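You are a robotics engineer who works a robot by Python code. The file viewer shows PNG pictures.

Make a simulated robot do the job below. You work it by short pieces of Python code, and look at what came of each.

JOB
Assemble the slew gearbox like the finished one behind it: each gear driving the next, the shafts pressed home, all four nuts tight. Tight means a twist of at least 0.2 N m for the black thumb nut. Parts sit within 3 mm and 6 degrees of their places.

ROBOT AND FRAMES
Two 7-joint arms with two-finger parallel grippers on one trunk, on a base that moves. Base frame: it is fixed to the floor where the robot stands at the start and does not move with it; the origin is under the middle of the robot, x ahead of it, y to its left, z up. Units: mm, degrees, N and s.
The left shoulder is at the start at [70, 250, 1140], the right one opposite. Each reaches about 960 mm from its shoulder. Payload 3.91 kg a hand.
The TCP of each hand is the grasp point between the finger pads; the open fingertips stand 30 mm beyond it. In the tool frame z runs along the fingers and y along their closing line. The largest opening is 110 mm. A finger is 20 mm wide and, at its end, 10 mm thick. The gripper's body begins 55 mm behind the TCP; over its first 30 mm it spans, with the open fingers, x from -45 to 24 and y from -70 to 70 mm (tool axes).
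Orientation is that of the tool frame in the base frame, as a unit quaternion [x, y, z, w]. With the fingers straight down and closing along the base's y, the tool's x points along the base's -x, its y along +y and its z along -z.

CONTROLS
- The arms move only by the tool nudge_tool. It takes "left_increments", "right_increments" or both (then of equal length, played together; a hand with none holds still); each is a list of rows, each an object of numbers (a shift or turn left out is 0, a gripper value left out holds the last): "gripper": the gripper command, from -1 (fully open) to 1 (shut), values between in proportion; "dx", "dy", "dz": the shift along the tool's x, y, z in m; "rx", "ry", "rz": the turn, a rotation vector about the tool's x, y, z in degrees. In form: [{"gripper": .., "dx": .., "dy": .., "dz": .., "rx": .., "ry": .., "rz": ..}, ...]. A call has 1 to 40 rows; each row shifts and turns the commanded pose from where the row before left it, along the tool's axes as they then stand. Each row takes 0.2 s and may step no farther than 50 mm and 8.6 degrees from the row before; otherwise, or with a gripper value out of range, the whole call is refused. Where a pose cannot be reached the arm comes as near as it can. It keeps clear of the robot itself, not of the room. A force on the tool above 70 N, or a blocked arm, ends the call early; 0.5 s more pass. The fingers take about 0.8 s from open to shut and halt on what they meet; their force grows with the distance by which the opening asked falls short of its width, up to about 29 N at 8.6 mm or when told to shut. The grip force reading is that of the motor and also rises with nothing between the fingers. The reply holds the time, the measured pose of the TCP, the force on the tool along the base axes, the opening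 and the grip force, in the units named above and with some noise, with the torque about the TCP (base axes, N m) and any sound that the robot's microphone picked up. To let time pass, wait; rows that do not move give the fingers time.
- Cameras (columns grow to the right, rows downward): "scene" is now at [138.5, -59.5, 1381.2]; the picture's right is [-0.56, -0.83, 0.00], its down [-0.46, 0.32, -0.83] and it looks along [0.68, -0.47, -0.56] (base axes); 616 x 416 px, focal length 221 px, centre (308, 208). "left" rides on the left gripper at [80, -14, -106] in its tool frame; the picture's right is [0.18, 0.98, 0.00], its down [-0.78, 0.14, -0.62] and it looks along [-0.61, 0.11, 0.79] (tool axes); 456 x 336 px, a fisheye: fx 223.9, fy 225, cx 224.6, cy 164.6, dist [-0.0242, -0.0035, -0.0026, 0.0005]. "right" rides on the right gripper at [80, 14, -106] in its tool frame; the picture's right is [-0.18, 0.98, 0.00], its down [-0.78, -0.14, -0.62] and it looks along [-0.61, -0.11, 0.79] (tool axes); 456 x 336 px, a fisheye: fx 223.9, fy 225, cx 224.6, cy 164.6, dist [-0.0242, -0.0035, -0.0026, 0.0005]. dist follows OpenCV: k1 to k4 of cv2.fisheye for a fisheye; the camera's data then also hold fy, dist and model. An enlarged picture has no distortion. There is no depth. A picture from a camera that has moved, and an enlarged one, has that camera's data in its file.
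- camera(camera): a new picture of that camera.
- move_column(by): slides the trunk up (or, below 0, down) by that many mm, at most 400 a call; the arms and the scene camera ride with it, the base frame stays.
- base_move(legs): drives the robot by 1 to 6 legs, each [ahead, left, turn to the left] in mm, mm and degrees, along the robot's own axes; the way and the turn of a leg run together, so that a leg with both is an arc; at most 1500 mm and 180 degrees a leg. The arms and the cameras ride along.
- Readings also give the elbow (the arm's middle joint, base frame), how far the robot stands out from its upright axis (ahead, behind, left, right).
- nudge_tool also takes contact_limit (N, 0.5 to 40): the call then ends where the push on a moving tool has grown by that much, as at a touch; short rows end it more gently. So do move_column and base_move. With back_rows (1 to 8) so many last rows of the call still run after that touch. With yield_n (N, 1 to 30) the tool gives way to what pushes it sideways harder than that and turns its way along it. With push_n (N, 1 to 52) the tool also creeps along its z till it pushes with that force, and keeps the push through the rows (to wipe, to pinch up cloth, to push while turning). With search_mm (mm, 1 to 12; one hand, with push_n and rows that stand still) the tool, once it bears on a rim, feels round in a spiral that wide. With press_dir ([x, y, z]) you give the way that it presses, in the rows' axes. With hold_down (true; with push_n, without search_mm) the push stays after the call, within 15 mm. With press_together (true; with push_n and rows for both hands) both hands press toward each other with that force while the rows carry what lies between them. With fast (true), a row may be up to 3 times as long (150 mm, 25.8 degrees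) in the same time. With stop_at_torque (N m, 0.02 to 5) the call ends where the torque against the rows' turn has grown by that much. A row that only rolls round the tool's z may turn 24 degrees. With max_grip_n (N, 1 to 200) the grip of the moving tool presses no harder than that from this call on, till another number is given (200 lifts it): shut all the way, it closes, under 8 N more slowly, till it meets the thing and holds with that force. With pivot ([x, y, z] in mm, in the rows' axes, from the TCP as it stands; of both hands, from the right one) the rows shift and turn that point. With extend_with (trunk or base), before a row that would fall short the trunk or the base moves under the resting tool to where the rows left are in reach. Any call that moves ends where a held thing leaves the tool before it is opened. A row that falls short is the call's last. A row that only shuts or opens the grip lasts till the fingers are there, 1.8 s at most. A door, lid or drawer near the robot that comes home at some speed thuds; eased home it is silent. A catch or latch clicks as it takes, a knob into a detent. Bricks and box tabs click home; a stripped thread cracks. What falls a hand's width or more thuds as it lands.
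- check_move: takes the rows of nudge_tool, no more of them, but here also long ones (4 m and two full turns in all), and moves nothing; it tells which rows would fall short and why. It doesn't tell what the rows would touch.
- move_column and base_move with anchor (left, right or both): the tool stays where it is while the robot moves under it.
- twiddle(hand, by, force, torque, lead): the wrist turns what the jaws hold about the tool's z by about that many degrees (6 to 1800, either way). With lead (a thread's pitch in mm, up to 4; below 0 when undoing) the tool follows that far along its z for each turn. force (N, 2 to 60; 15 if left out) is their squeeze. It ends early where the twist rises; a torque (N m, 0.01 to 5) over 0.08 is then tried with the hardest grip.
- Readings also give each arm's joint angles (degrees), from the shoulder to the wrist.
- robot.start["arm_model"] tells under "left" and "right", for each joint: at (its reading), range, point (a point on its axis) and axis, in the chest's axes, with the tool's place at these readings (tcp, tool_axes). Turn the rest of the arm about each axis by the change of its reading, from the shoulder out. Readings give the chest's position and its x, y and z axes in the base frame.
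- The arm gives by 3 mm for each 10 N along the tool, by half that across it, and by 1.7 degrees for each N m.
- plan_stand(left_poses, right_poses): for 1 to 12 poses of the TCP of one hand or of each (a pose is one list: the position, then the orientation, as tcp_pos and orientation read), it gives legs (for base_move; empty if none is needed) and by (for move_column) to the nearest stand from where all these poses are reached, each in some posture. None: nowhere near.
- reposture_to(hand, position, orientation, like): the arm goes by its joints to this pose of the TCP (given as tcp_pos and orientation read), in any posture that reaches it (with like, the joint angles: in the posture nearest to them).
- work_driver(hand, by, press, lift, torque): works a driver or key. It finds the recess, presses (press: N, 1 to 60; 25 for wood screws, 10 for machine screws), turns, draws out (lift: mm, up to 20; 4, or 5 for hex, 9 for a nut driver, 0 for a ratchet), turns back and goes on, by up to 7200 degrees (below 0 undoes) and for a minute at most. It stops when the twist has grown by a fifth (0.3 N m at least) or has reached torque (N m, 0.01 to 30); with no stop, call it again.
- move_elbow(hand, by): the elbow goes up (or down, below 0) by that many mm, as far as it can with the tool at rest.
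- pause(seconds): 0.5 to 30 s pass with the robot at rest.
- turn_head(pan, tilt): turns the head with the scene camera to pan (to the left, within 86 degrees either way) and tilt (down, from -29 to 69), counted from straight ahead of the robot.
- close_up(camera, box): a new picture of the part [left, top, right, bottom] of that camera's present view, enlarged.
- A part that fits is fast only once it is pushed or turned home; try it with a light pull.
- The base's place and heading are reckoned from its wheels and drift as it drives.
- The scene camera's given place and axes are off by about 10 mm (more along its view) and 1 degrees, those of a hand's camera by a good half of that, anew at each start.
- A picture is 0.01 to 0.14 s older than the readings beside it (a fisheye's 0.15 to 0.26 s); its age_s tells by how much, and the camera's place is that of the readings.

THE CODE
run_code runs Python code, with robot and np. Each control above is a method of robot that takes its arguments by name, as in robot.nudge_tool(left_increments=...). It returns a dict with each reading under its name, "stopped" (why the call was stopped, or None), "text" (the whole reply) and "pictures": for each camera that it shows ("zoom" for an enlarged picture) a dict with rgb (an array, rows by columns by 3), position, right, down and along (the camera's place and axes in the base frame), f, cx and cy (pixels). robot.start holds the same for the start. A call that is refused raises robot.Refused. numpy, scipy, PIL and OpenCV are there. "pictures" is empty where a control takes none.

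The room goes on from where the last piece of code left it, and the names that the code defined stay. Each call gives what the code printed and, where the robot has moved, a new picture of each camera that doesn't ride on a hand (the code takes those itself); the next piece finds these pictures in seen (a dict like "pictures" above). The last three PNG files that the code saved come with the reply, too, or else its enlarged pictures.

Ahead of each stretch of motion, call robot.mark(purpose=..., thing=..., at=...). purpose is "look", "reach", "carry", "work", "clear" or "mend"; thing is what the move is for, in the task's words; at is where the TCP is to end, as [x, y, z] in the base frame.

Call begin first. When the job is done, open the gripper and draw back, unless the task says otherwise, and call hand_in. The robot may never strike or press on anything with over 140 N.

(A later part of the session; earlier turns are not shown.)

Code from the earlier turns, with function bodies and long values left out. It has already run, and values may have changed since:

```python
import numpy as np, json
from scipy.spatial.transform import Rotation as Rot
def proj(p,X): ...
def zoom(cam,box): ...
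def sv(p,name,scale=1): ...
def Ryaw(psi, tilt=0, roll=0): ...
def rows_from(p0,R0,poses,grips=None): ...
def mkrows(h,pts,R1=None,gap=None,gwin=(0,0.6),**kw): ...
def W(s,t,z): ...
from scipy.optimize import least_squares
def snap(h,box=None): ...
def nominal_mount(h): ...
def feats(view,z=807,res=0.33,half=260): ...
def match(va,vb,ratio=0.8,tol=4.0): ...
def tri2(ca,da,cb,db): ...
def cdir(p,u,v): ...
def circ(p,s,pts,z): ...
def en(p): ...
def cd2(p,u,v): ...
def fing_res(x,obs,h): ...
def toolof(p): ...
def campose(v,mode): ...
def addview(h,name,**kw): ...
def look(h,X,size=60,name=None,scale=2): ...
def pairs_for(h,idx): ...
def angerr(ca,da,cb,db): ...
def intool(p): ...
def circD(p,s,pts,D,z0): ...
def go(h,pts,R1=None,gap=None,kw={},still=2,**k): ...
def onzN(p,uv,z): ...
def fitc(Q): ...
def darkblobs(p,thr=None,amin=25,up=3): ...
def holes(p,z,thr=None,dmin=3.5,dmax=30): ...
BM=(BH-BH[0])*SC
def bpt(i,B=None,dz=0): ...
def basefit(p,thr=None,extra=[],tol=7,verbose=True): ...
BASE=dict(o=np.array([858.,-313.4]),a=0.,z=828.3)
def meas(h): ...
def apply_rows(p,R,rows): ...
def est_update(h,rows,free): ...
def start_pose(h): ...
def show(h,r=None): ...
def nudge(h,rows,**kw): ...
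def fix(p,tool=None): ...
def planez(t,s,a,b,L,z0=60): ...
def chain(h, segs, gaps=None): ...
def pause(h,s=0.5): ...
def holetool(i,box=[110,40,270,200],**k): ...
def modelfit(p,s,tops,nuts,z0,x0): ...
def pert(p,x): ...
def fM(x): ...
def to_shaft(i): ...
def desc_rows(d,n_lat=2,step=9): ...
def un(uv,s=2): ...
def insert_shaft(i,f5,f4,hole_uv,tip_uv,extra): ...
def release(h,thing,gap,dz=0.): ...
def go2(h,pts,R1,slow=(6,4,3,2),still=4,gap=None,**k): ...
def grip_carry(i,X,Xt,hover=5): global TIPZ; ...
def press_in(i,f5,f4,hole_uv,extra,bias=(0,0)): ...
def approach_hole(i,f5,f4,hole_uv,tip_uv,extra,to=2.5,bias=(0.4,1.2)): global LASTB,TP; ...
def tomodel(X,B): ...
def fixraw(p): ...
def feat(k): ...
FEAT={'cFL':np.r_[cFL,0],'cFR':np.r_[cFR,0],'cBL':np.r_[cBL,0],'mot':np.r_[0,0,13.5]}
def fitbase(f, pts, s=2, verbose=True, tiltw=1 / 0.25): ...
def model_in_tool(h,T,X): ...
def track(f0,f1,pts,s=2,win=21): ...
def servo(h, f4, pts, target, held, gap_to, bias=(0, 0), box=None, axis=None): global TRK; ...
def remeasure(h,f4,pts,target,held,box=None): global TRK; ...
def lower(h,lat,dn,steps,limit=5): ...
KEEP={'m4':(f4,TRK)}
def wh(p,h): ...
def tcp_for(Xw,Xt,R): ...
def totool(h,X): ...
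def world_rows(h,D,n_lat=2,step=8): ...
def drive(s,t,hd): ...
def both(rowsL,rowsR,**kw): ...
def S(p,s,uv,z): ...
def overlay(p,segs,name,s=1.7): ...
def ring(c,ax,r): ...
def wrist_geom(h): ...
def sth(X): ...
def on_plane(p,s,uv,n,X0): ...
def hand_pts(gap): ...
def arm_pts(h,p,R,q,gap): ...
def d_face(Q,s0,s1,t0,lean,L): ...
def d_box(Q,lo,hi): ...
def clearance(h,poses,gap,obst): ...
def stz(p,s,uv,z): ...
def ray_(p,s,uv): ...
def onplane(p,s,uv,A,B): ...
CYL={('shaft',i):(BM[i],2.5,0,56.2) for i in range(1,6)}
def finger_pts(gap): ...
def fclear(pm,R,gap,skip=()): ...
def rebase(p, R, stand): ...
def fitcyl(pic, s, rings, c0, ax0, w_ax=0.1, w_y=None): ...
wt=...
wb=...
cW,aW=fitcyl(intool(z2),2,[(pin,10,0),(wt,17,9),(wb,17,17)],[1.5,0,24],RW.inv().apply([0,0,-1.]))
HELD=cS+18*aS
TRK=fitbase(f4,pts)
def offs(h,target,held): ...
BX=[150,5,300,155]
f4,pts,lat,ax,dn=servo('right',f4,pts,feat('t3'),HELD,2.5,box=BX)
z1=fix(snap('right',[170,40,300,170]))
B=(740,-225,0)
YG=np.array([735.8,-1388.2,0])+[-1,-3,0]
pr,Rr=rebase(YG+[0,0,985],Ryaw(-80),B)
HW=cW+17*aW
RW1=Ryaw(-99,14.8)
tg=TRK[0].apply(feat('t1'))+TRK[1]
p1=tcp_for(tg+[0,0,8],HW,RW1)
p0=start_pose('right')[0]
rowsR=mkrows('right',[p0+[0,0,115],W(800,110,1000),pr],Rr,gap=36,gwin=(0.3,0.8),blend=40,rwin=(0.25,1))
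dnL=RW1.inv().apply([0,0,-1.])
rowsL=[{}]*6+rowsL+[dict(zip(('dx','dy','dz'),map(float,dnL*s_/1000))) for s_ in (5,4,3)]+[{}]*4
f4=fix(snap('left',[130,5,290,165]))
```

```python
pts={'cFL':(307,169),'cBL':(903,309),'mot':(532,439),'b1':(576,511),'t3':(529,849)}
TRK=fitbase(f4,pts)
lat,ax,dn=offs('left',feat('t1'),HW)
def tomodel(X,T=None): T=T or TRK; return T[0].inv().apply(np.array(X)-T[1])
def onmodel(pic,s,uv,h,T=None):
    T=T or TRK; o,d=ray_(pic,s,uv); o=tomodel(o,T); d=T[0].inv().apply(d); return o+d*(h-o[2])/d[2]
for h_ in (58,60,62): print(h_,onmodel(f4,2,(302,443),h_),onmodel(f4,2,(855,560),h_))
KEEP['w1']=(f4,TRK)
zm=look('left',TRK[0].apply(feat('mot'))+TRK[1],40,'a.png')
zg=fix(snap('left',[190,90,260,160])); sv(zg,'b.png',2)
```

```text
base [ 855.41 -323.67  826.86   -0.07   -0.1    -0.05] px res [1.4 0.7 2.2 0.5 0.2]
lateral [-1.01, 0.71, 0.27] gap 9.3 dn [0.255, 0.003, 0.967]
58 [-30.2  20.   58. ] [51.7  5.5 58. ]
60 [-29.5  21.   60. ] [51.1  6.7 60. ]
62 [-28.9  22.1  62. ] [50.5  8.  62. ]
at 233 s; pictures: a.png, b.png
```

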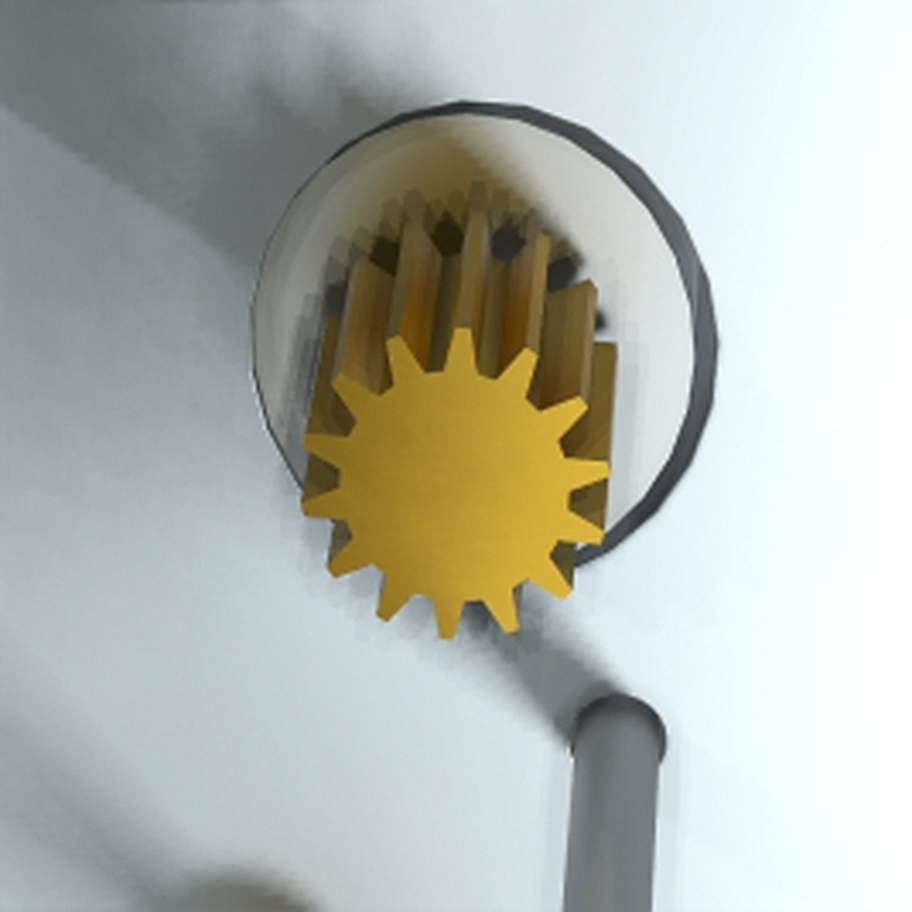

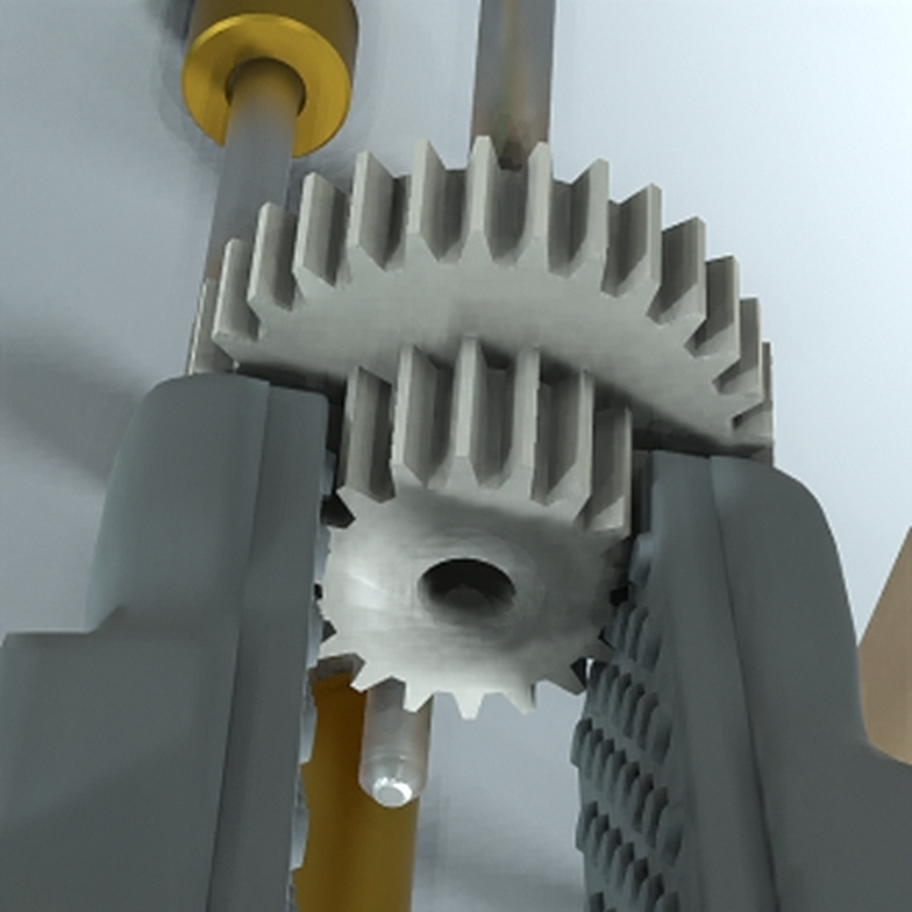

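```python
def phase(angles,z):
    v=np.mean(np.exp(1j*z*np.array(angles))); return np.angle(v)/z,abs(v)
def ring_model(pic,s,pts,h,z):
    Q=np.array([onmodel(pic,s,uv,h)[:2] for uv in pts]); A_=np.c_[2*Q,np.ones(len(Q))]; x=np.linalg.lstsq(A_,(Q**2).sum(1),rcond=None)[0]
    c=x[:2]; th,q=phase(np.arctan2(*(Q-c).T[::-1]),z); print('ring centre',np.round(c,2).tolist(),'D %.2f'%(2*np.sqrt(x[2]+c@c)),'phase %.1f q %.2f'%(np.degrees(th),q)); return c,th
def held_phase(h,pic,s,pts,c,ax,dep,z):
    # tooth angle of the held gear in model axes
    pic=intool(pic); cc=c+ax*dep; R=start_pose(h)[1]; an=[]
    for uv in pts:
        o,d=ray_(pic,s,uv); X=o+d*((cc-o)@ax)/(d@ax)-cc; v=TRK[0].inv().apply(R.apply(X)); an.append(np.arctan2(v[1],v[0]))
    th,q=phase(an,z); print('held phase %.1f q %.2f'%(np.degrees(th),q)); return th
def mesh_turn(cA,thA,zA,cB,thB,zB):
    ph=np.arctan2(*(cB-cA)[::-1]); a=(thA-ph)*zA/2/np.pi; b=(thB-ph-np.pi)*zB/2/np.pi
    e=(0.5-a-b+0.5)%1-0.5; print('centre distance %.2f'%np.linalg.norm(cB-cA),'turn %.2f deg (%.2f tooth)'%(e*360/zB,e)); return e*360/zB
mt=[(462,328),(532,350),(583,401),(607,470),(602,538),(567,596),(512,632),(445,639),(382,618),(331,573),(302,508),(305,440),(335,377),(393,336)]
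cA,thA=ring_model(zm,2,mt,13.5,14)
thB=held_phase('left',zg,2,wt,cW,aW,9,32); thB2=held_phase('left',zg,2,wb,cW,aW,17,32)
dyaw=mesh_turn(cA,thA,14,BM[1],thB2,32); mesh_turn(BM[0],thA,14,BM[1],thB2,32)
```

```text
ring centre [-0.51, -0.52] D 16.18 phase 9.6 q 1.00
held phase 0.6 q 0.79
held phase 0.6 q 0.92
centre distance 22.79 turn 4.70 deg (0.42 tooth)
centre distance 23.10 turn 2.32 deg (0.21 tooth)
at 233 s; pictures: none, as the robot has not moved
```

```python
def servo2(h,f4,pts,target,held,gap_to,dyaw=0.,bias=(0,0),box=None,n=3):
    p0,R0=start_pose(h); tg=TRK[0].apply(np.array(target,float)+[0,0,gap_to])+TRK[1]+np.r_[bias,0]
    R1=Rot.from_euler('z',dyaw,degrees=True)*R0; X0=p0+R0.apply(held); ps=[]
    for i in range(1,n+1):
        f=min(1,i/max(1,n-1)); R=Rot.from_euler('z',dyaw*f,degrees=True)*R0; X=X0+(tg-X0)*[f,f,i/n]; ps.append((tcp_for(X,held,R),R))
    nudge(h,rows_from(p0,R0,ps)+[{}]*3)
    return remeasure(h,f4,pts,target,held,box)
BXL=[130,5,290,165]
f4,pts,lat,ax,dn=servo2('left',f4,pts,feat('t1'),HW,3,4.5,box=BXL)
```

```text
left t 233.9 pos [ 862.68 -342.    926.51] yaw -94.56 lean [ -1.24 -14.56] F [0.5, 0.3, 1.5] T [0.05, -0.02, 0.01] gap 16.4 gf 22.0 stopped: None
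   innov [-2.3 -0.3  0.1] [-0.04, 0.18, -0.03]
   meanF [0.27, 0.75, 2.45]
base [ 854.92 -323.57  827.5    -0.34    0.1     0.11] px res [1.1 7.8 0.5 1.4]
tracked ['cFL', 'mot', 'b1', 't3'] lateral [ 0.   0.7 -0. ] gap 2.5
at 234 s; pictures: scene, b.png
```

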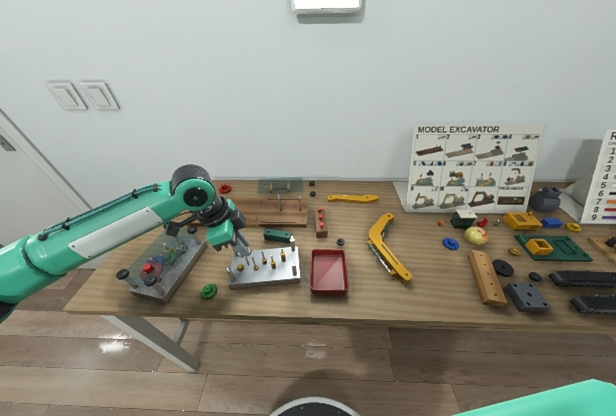

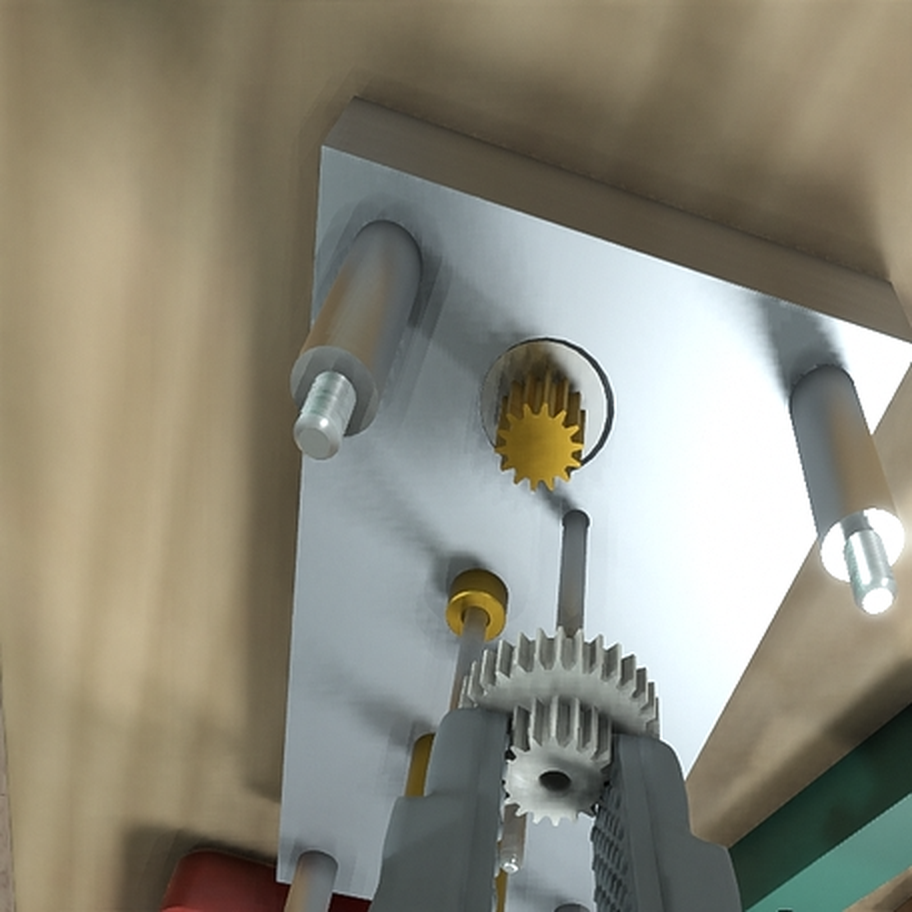

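```python
FEAT['sFL']=np.array([-29.05,21.8,61.5]); FEAT['sBL']=np.array([50.65,7.7,61.5]); FEAT['mot']=np.array([-0.5,-0.4,13.5])
f4=fix(snap('left',BXL)); sv(f4,'a.png',2)
pts={'cFL':(322,146),'mot':(540,446),'b1':(575,522),'t3':(510,865),'sFL':(316,437),'sBL':(877,597)}
TRK=fitbase(f4,pts); lat,ax,dn=offs('left',feat('t1'),HW)
zs=zoom('scene',[215,225,275,285]); sv(zs,'b.png',1.5)
zg=fix(snap('left',[190,90,260,160])); sv(zg,'c.png',2)
```

```text
base [ 854.96 -323.46  827.09   -0.15   -0.15    0.24] px res [0.6 1.6 1.1 1.5 0.5 1.1]
lateral [0.43, 0.92, -0.11] gap 2.8 dn [0.252, -0.003, 0.968]
at 234 s; pictures: a.png, b.png, c.png
```

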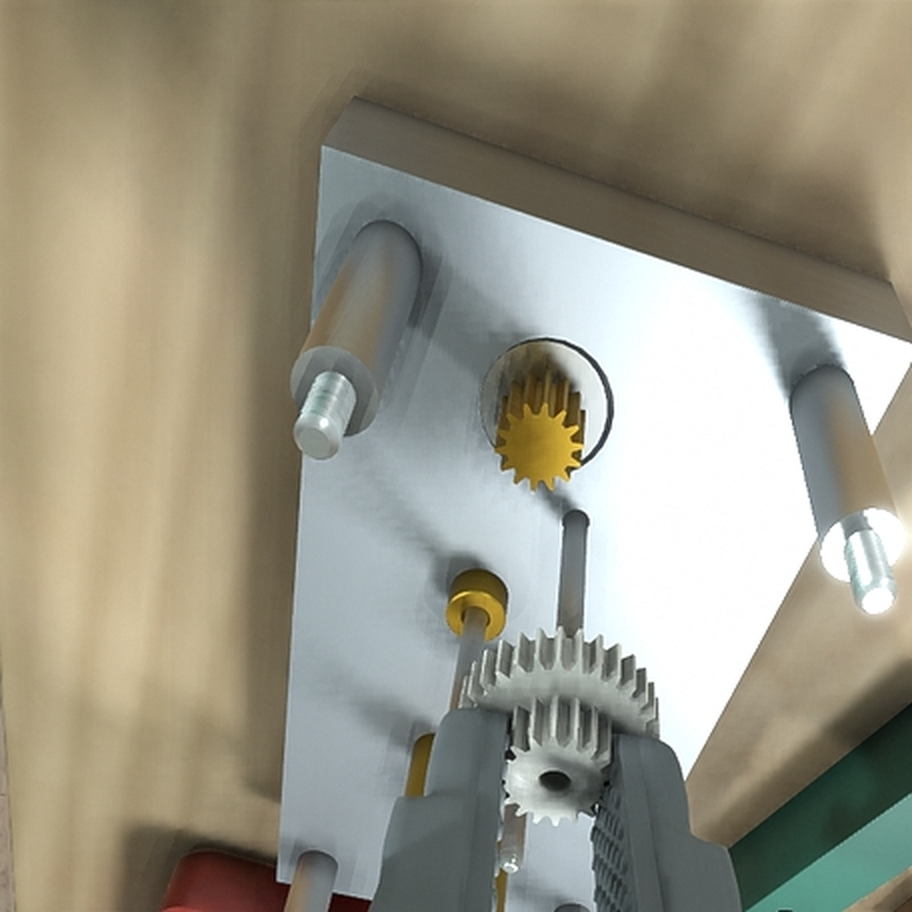

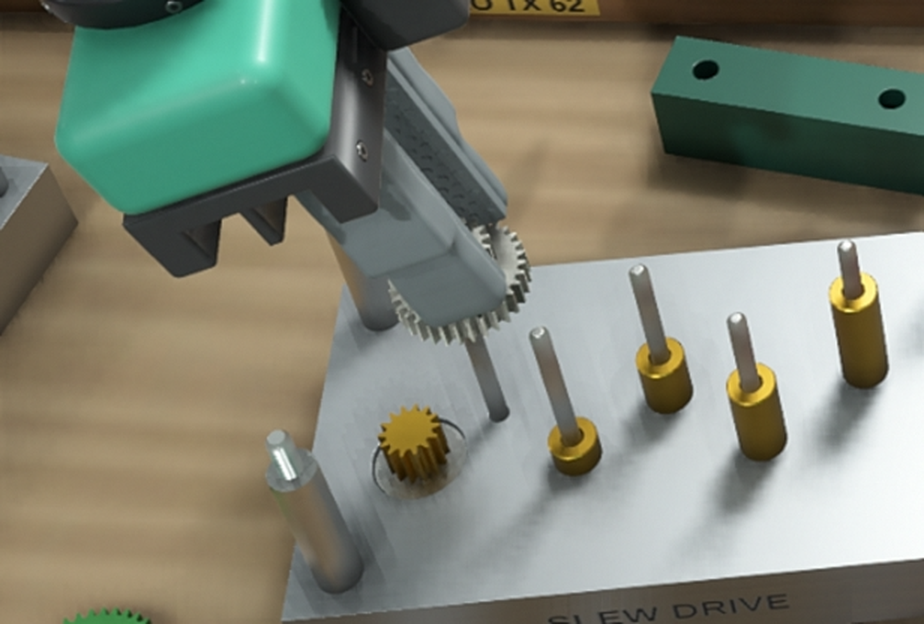

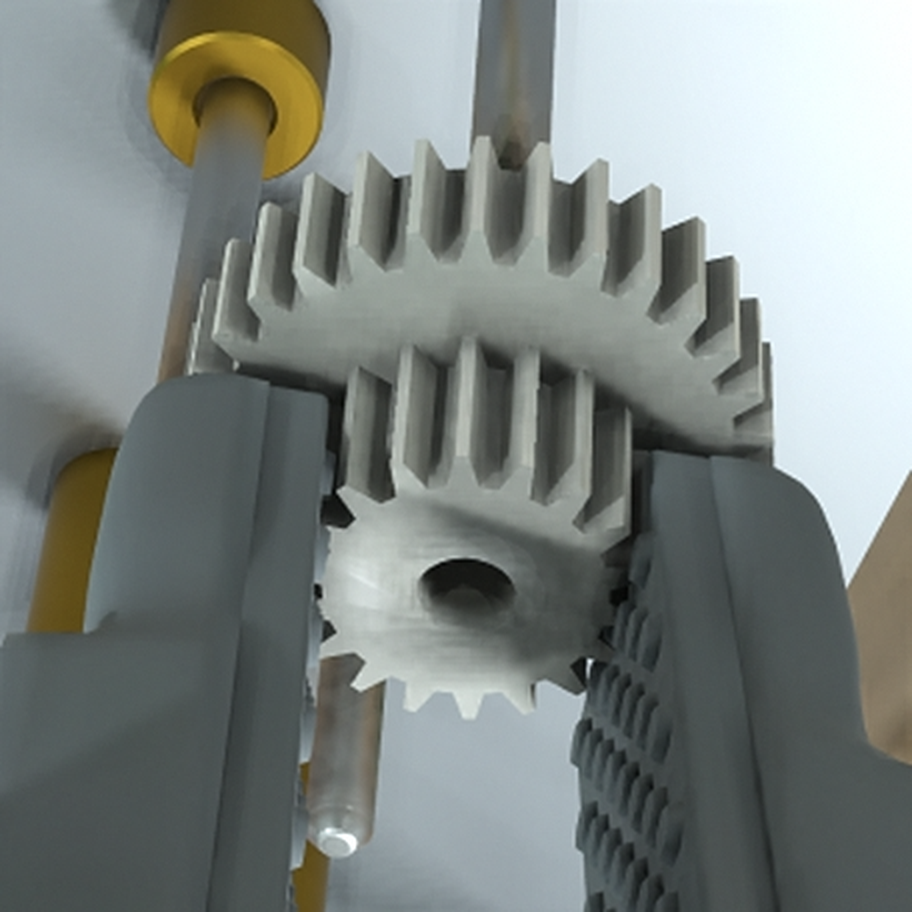

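```python
r=lower('left',lat,dn,[0.5,1.5,2,3,4,5,5,5,5,5,4,3,3,3,3,3,2,1.5],limit=6)
zg=fix(snap('left',[160,50,290,180])); sv(zg,'a.png',2)
zs=zoom('scene',[215,230,275,290]); sv(zs,'b.png',1.5)
```

```text
left t 235.2 pos [ 862.44 -341.24  926.09] yaw -94.52 lean [ -1.14 -14.55] F [0.4, 0.4, -0.9] T [0.0, 0.01, 0.01] gap 16.4 gf 21.7 stopped: stopped in row 4 (left hand): the force on the tool changed by as much as was asked; the commanded pose now lies on the row's line, as far along as the tool got
   >> ["stopped in row 4 (left hand): the force on the tool changed by as much as was asked; the commanded pose now lies on the row's line, as far along as the tool got"]
went down 0.4 of 58.5
at 235 s; pictures: scene, a.png, b.png
```

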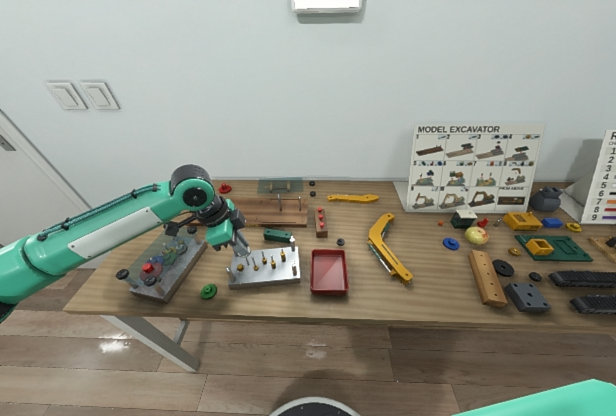

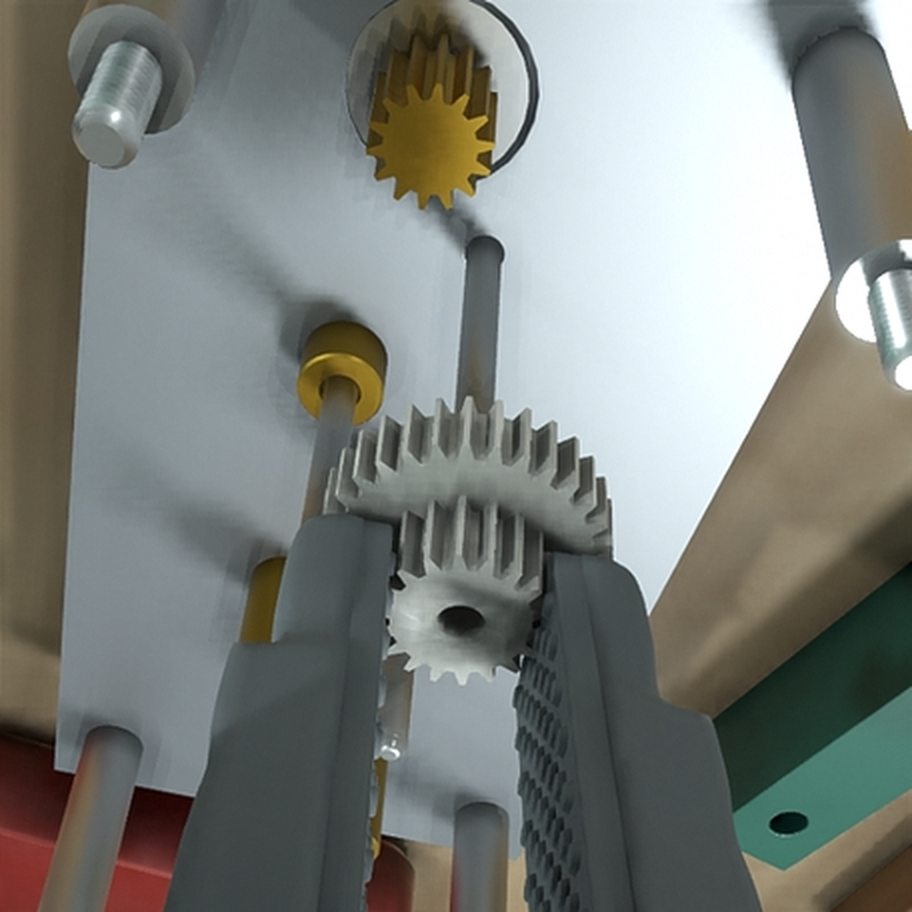

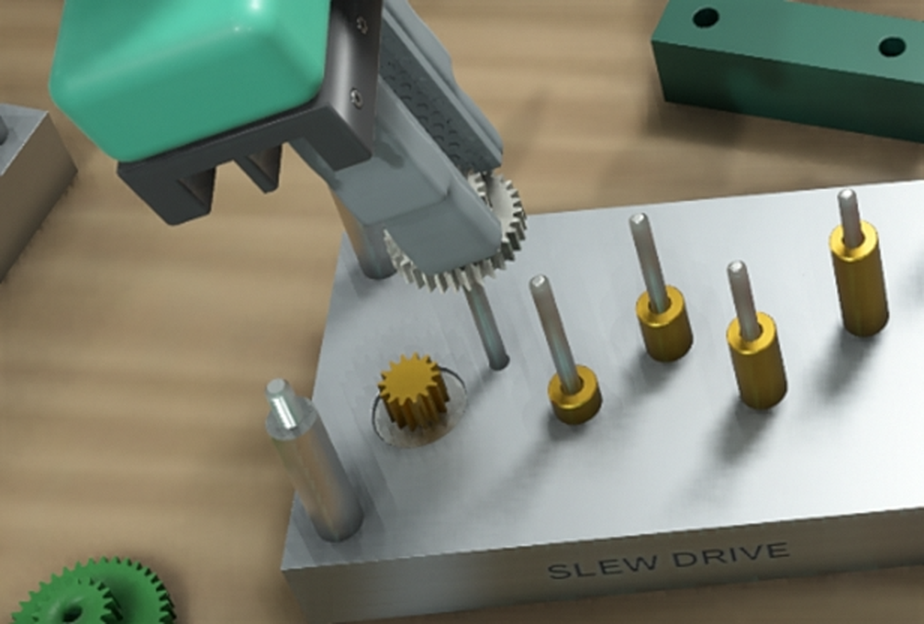

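```python
f5,pts5,lat,ax,dn=remeasure('left',f4,pts,feat('t1'),HW,BXL)
zg=fix(snap('left',[190,80,260,150])); sv(zg,'a.png',2)
X=TRK[0].apply(feat('t1'))+TRK[1]
print('t1 px',proj(zg,X)*2,'held px',proj(intool(zg),HW)*2)
zs=zoom('scene',[228,238,264,262]); sv(zs,'c.png',1.5)
```

```text
base [ 854.02 -323.75  827.25   -0.09   -0.09    0.02] px res [ 0.7 10.   1.3  1.2  0.5  0.5]
tracked ['cFL', 'mot', 'b1', 't3', 'sFL', 'sBL'] lateral [-0.7  0.   0.2] gap 2.2
t1 px [[479.5 500. ]] held px [[479.6 515.7]]
at 235 s; pictures: b.png, a.png, c.png
```

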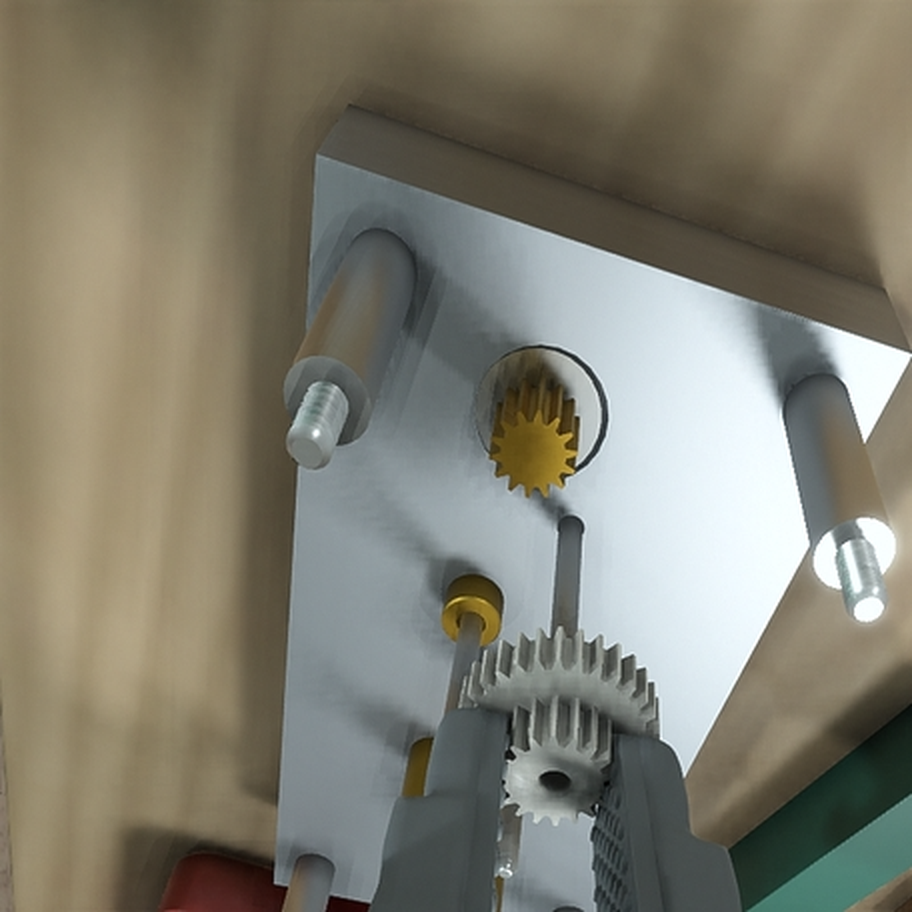

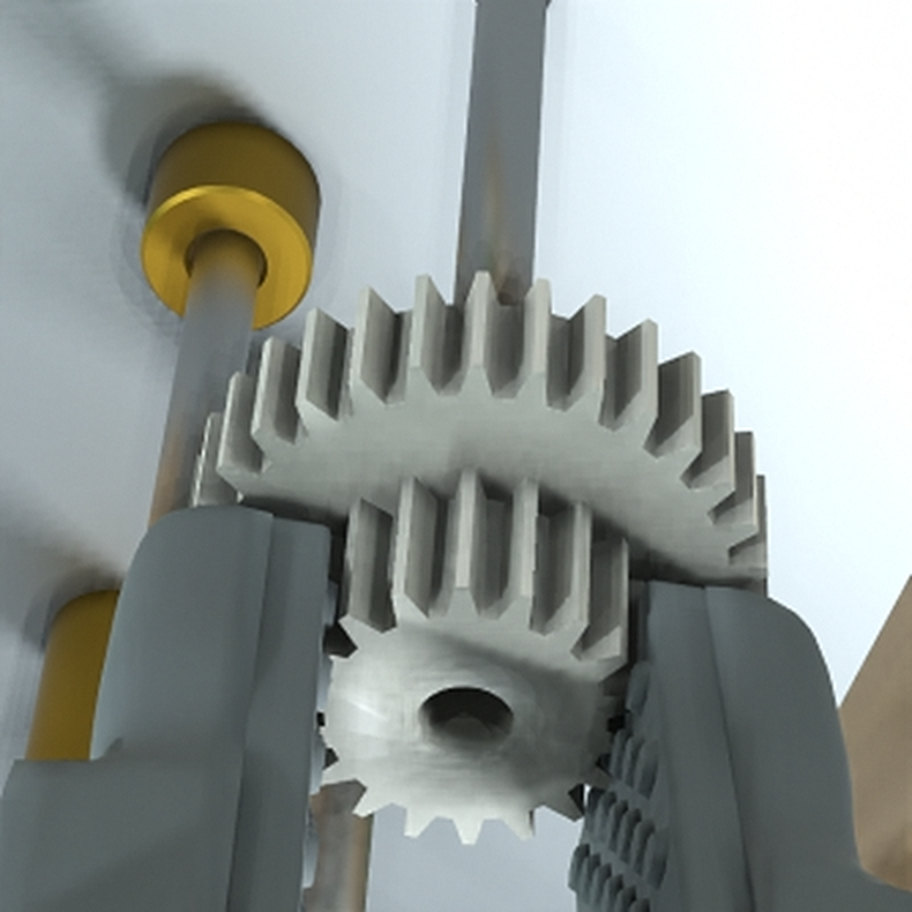

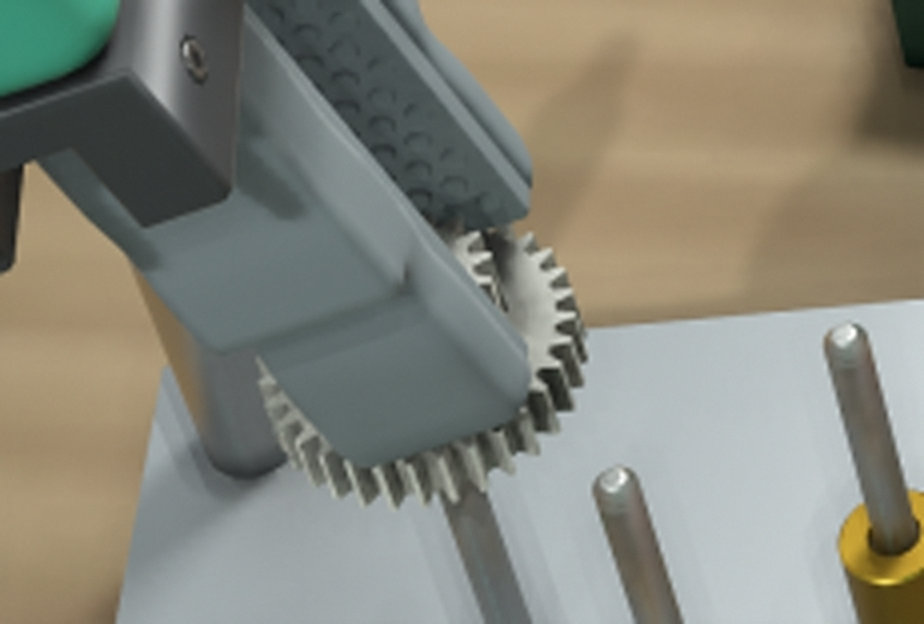

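```python
zs=zoom('scene',[222,238,284,280]); sv(zs,'a.png',2)
zs2=zoom('scene',[234,243,258,259]); sv(zs2,'b.png',2)
```

```text
at 235 s; pictures: a.png, b.png
```

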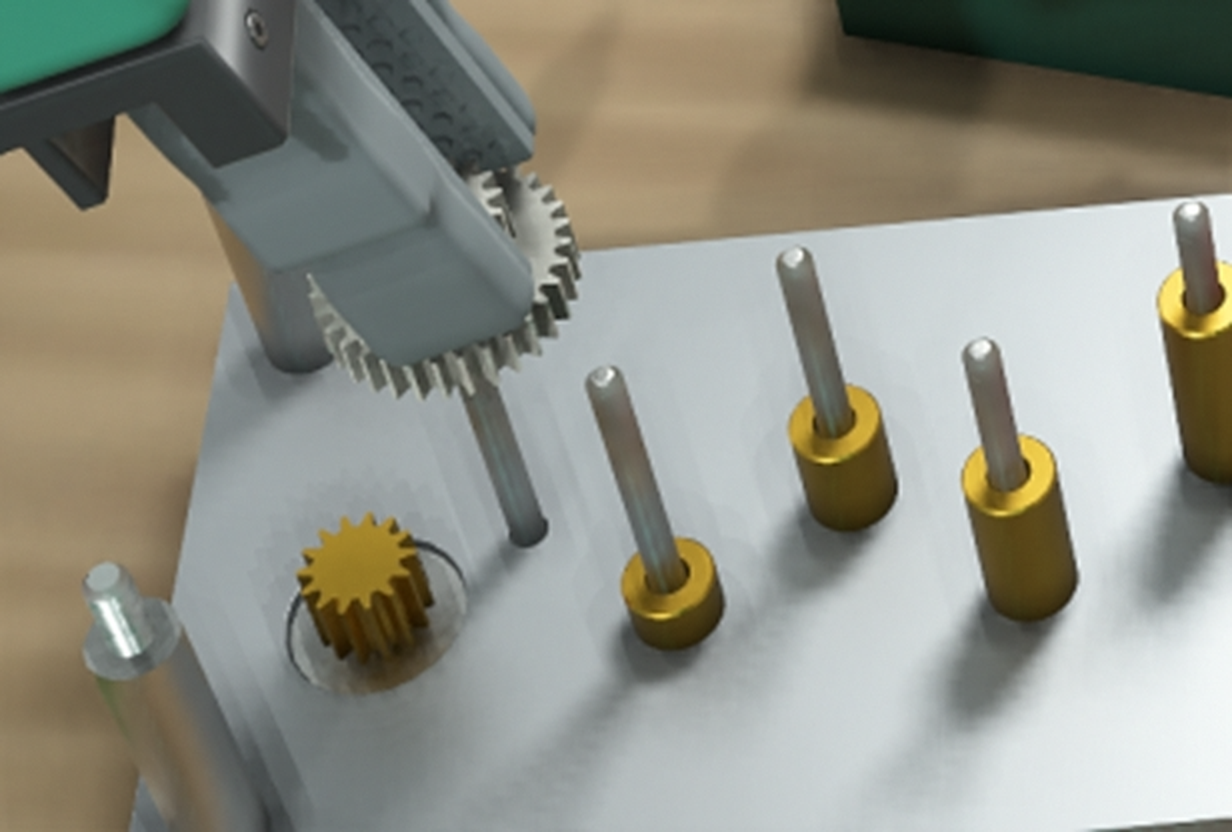

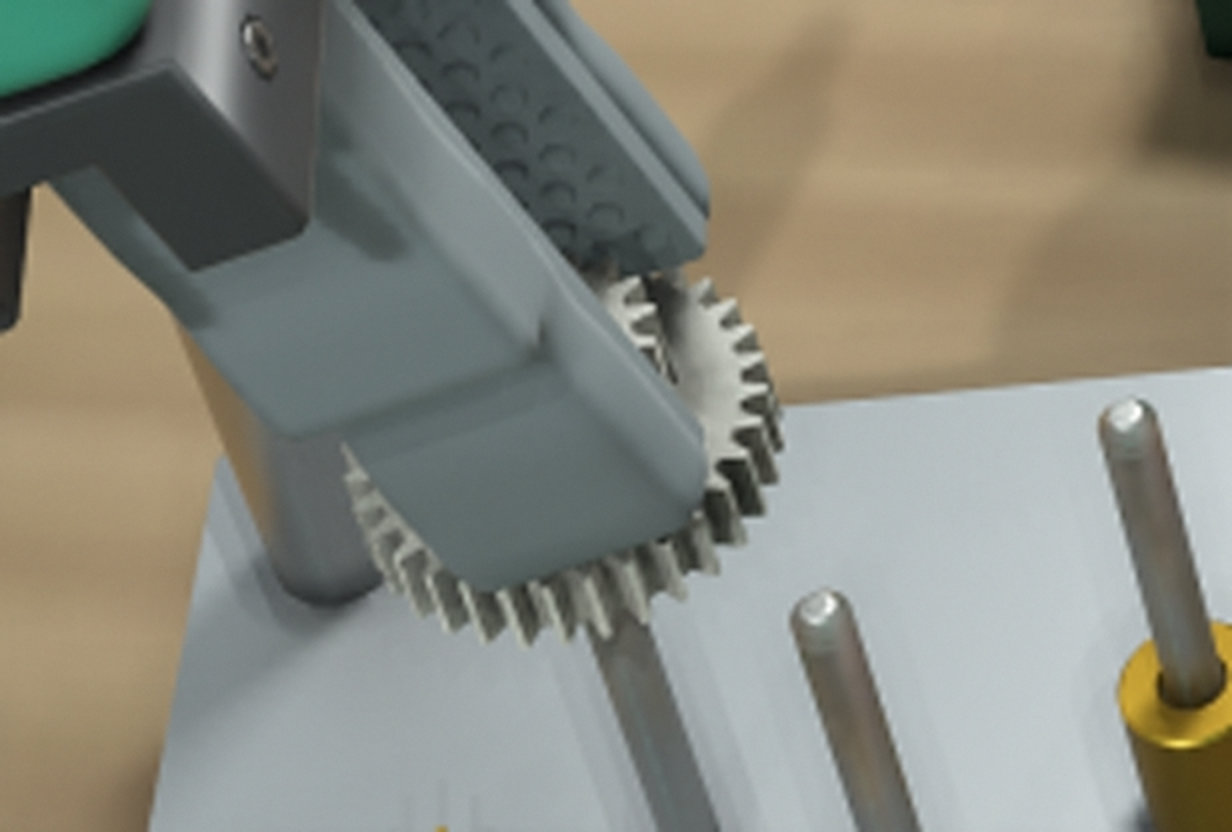

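```python
def fitscene(f,pts,s=2):
    M=np.array([feat(k) for k in pts]); U=np.array([un(uv,s) for uv in pts.values()])
    def T(x): return Rot.from_rotvec(np.radians([x[4],x[5],0]))*Rot.from_euler('z',x[3],degrees=True),x[:3]
    def res(x):
        Rb,ob=T(x); return np.r_[((proj(f,Rb.apply(M)+ob)-U)/0.7).ravel(),x[4:6]/1.0,(x[2]-BASE['z'])/12]
    s_=least_squares(res,np.r_[BASE['o'],BASE['z'],0,0,0],loss='soft_l1',f_scale=1.5)
    print('base',np.round(s_.x,2).tolist(),'px res',np.round(np.linalg.norm(s_.fun[:-3].reshape(-1,2),axis=1)*0.7*s,1)); return T(s_.x)
TS=fitscene(zs,{'t2':(604,377),'t3':(794,257),'t4':(981,348),'t5':(1191,210),'b1':(529,529),'mot':(356,565),'sFL':(104,577)})
bb=[(784,445),(778,481),(764,514),(744,544),(716,573),(684,597),(648,618),(608,636),(568,640),(528,643),(488,640),(453,631),(421,614)]
tt=[(707,280),(735,299),(753,327),(764,357),(767,391),(762,425),(748,456),(725,487),(345,446),(347,480)]
for hb in (55,56.2,58.4):
    Q=np.array([onmodel(zs2,2,uv,hb,TS)[:2] for uv in bb]+[onmodel(zs2,2,uv,hb+8,TS)[:2] for uv in tt])
    s_=least_squares(lambda x:np.linalg.norm(Q-x[:2],axis=1)-x[2],[8,-21,17],loss='soft_l1',f_scale=0.2)
    print(hb,np.round(s_.x-np.r_[BM[1],0],2).tolist(),np.round(s_.fun,2).std())
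```

```text
base [856.19, -326.69, 828.99, -0.08, -0.54, 0.06] px res [2.6 0.9 0.2 1.4 2.5 2.7 1.9]
55 [0.78, -0.51, 17.03] 0.11374032707786942
56.2 [-0.19, -0.69, 16.99] 0.11502116185666975
58.4 [-1.98, -1.03, 16.9] 0.11804327808454482
at 235 s; pictures: none, as the robot has not moved
```

```python
RL=start_pose('left')[1]; lat=RL.inv().apply([0.1,0.8,0])
r=lower('left',lat,dn,[0,1,1.5,2,3,4,5,5,5,5,5,4,3,3,3,3,2,1.5],limit=6)
zg=fix(snap('left',[160,50,290,180])); sv(zg,'a.png',2)
zs=zoom('scene',[222,243,284,285]); sv(zs,'b.png',1.5)
```

```text
left t 239.1 pos [ 862.8  -340.62  870.4 ] yaw -94.55 lean [ -1.2  -14.53] F [-3.6, 0.8, 1.6] T [0.0, 0.09, 0.0] gap 16.4 gf 22.3 stopped: None
   innov [ 0.6 -0.2  0.6] [0.19, 0.05, 0.07]
went down 55.7 of 56.0
at 239 s; pictures: scene, a.png, b.png
```

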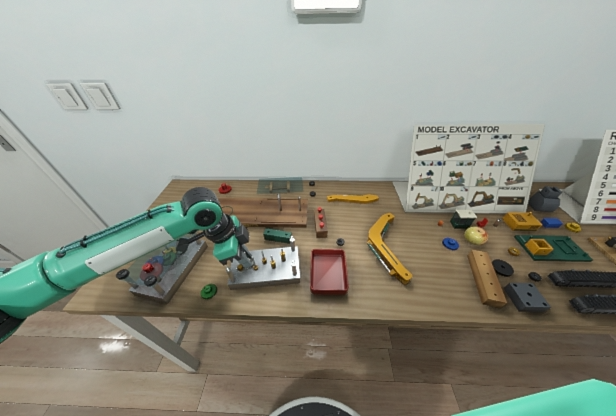

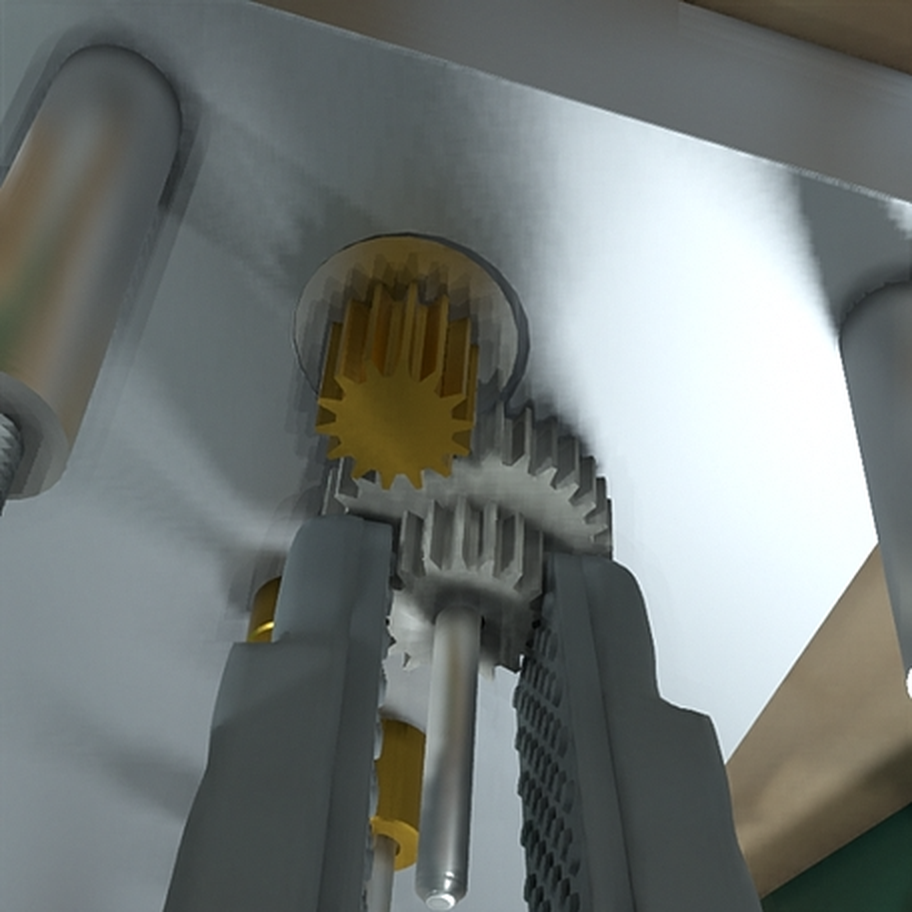

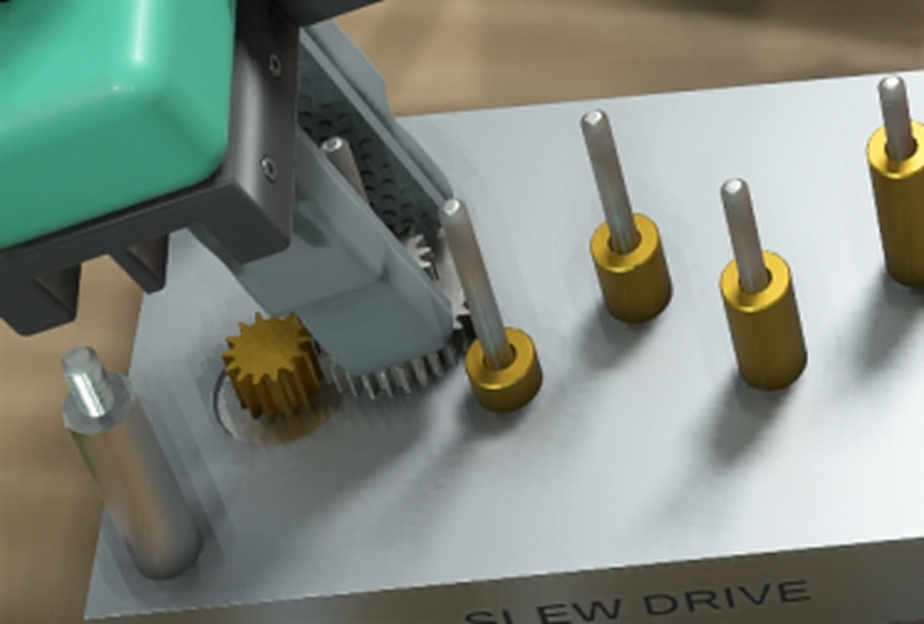

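```python
zs=zoom('scene',[110,215,250,310]); sv(zs,'a.png',2)
```

```text
at 239 s; pictures: a.png
```

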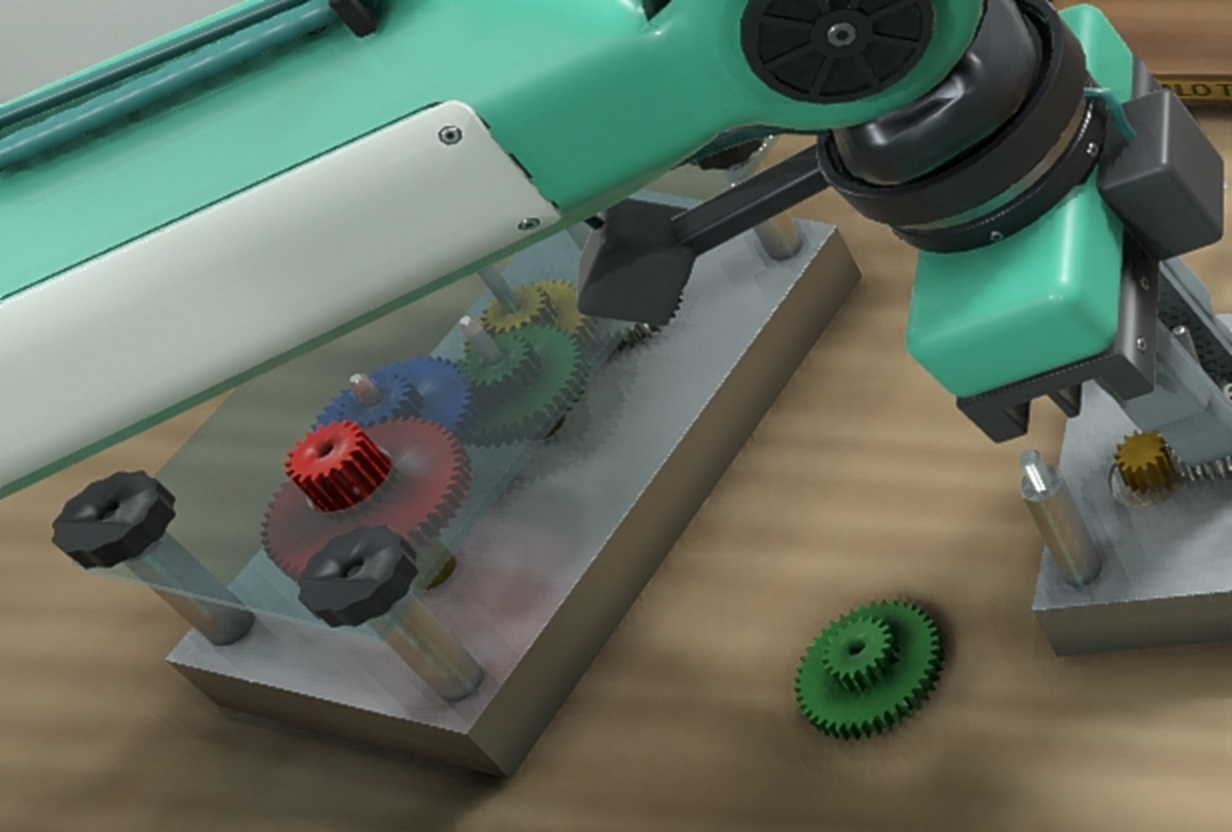

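```python
def sw(uv,h): return TRK[0].apply(onmodel(zs,2,uv,h,TS))+TRK[1]
GG=sw((856,648),17-28); print('green',GG,'cFL chk',sw((1032,609),0),TRK[0].apply(feat('cFL'))+TRK[1])
print('model corners',sw((467,735),0),sw((834,226),0),sw((165,659),0),'nut',sw((355,570),62))
print(start_pose('left')[0])
```

```text
green [ 823.8 -233.5  816.1] cFL chk [ 815.6 -287.6  827.2] [ 815.4 -287.5  827.2]
model corners [ 819.  -130.9  827. ] [ 988.  -219.6  827. ] [868.5 -39.4 826.8] nut [ 837.6 -125.1  888.9]
[ 862.8 -340.6  870.4]
at 239 s; pictures: none, as the robot has not moved
```

```python
release('left','white gear',26)
p0=start_pose('left')[0]; RG=Ryaw(-97); ph=np.r_[GG[:2],816.5+30+8]
robot.mark(purpose='reach',thing='green gear',at=[float(GG[0]),float(GG[1]),839.])
go2('left',[p0+[0,3,90],np.r_[GG[:2],955],ph],RG,gap=32,gwin=(0.3,0.7),step=30,blend=32,rwin=(0.22,0.7),slow=(5,3))
z2=look('left',GG-[0,0,5],90,'a.png')
zs=zoom('scene',[222,243,284,285]); sv(zs,'b.png',1.5)
```

```text
left t 239.8 pos [ 863.87 -340.62  870.05] yaw -94.57 lean [ -1.18 -14.5 ] F [0.5, 0.2, 0.2] T [0.01, -0.01, -0.02] gap 26.7 gf 0.0 stopped: None
   innov [ 2.1  0.  -0.7] [-0.04, 0.08, 0.06]
   meanF [-1.04, 0.25, 0.27]
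left t 243.5 pos [ 824.06 -232.77  854.73] yaw -96.95 lean [-0.03  0.02] F [-0.5, 0.8, -0.4] T [0.0, 0.03, -0.02] gap 31.3 gf 0.1 stopped: None
   innov [0.5 1.4 0.5] [0.08, 0.06, -0.13]
   meanF [-0.17, 0.43, 0.38]
at 244 s; pictures: scene, a.png, b.png
```

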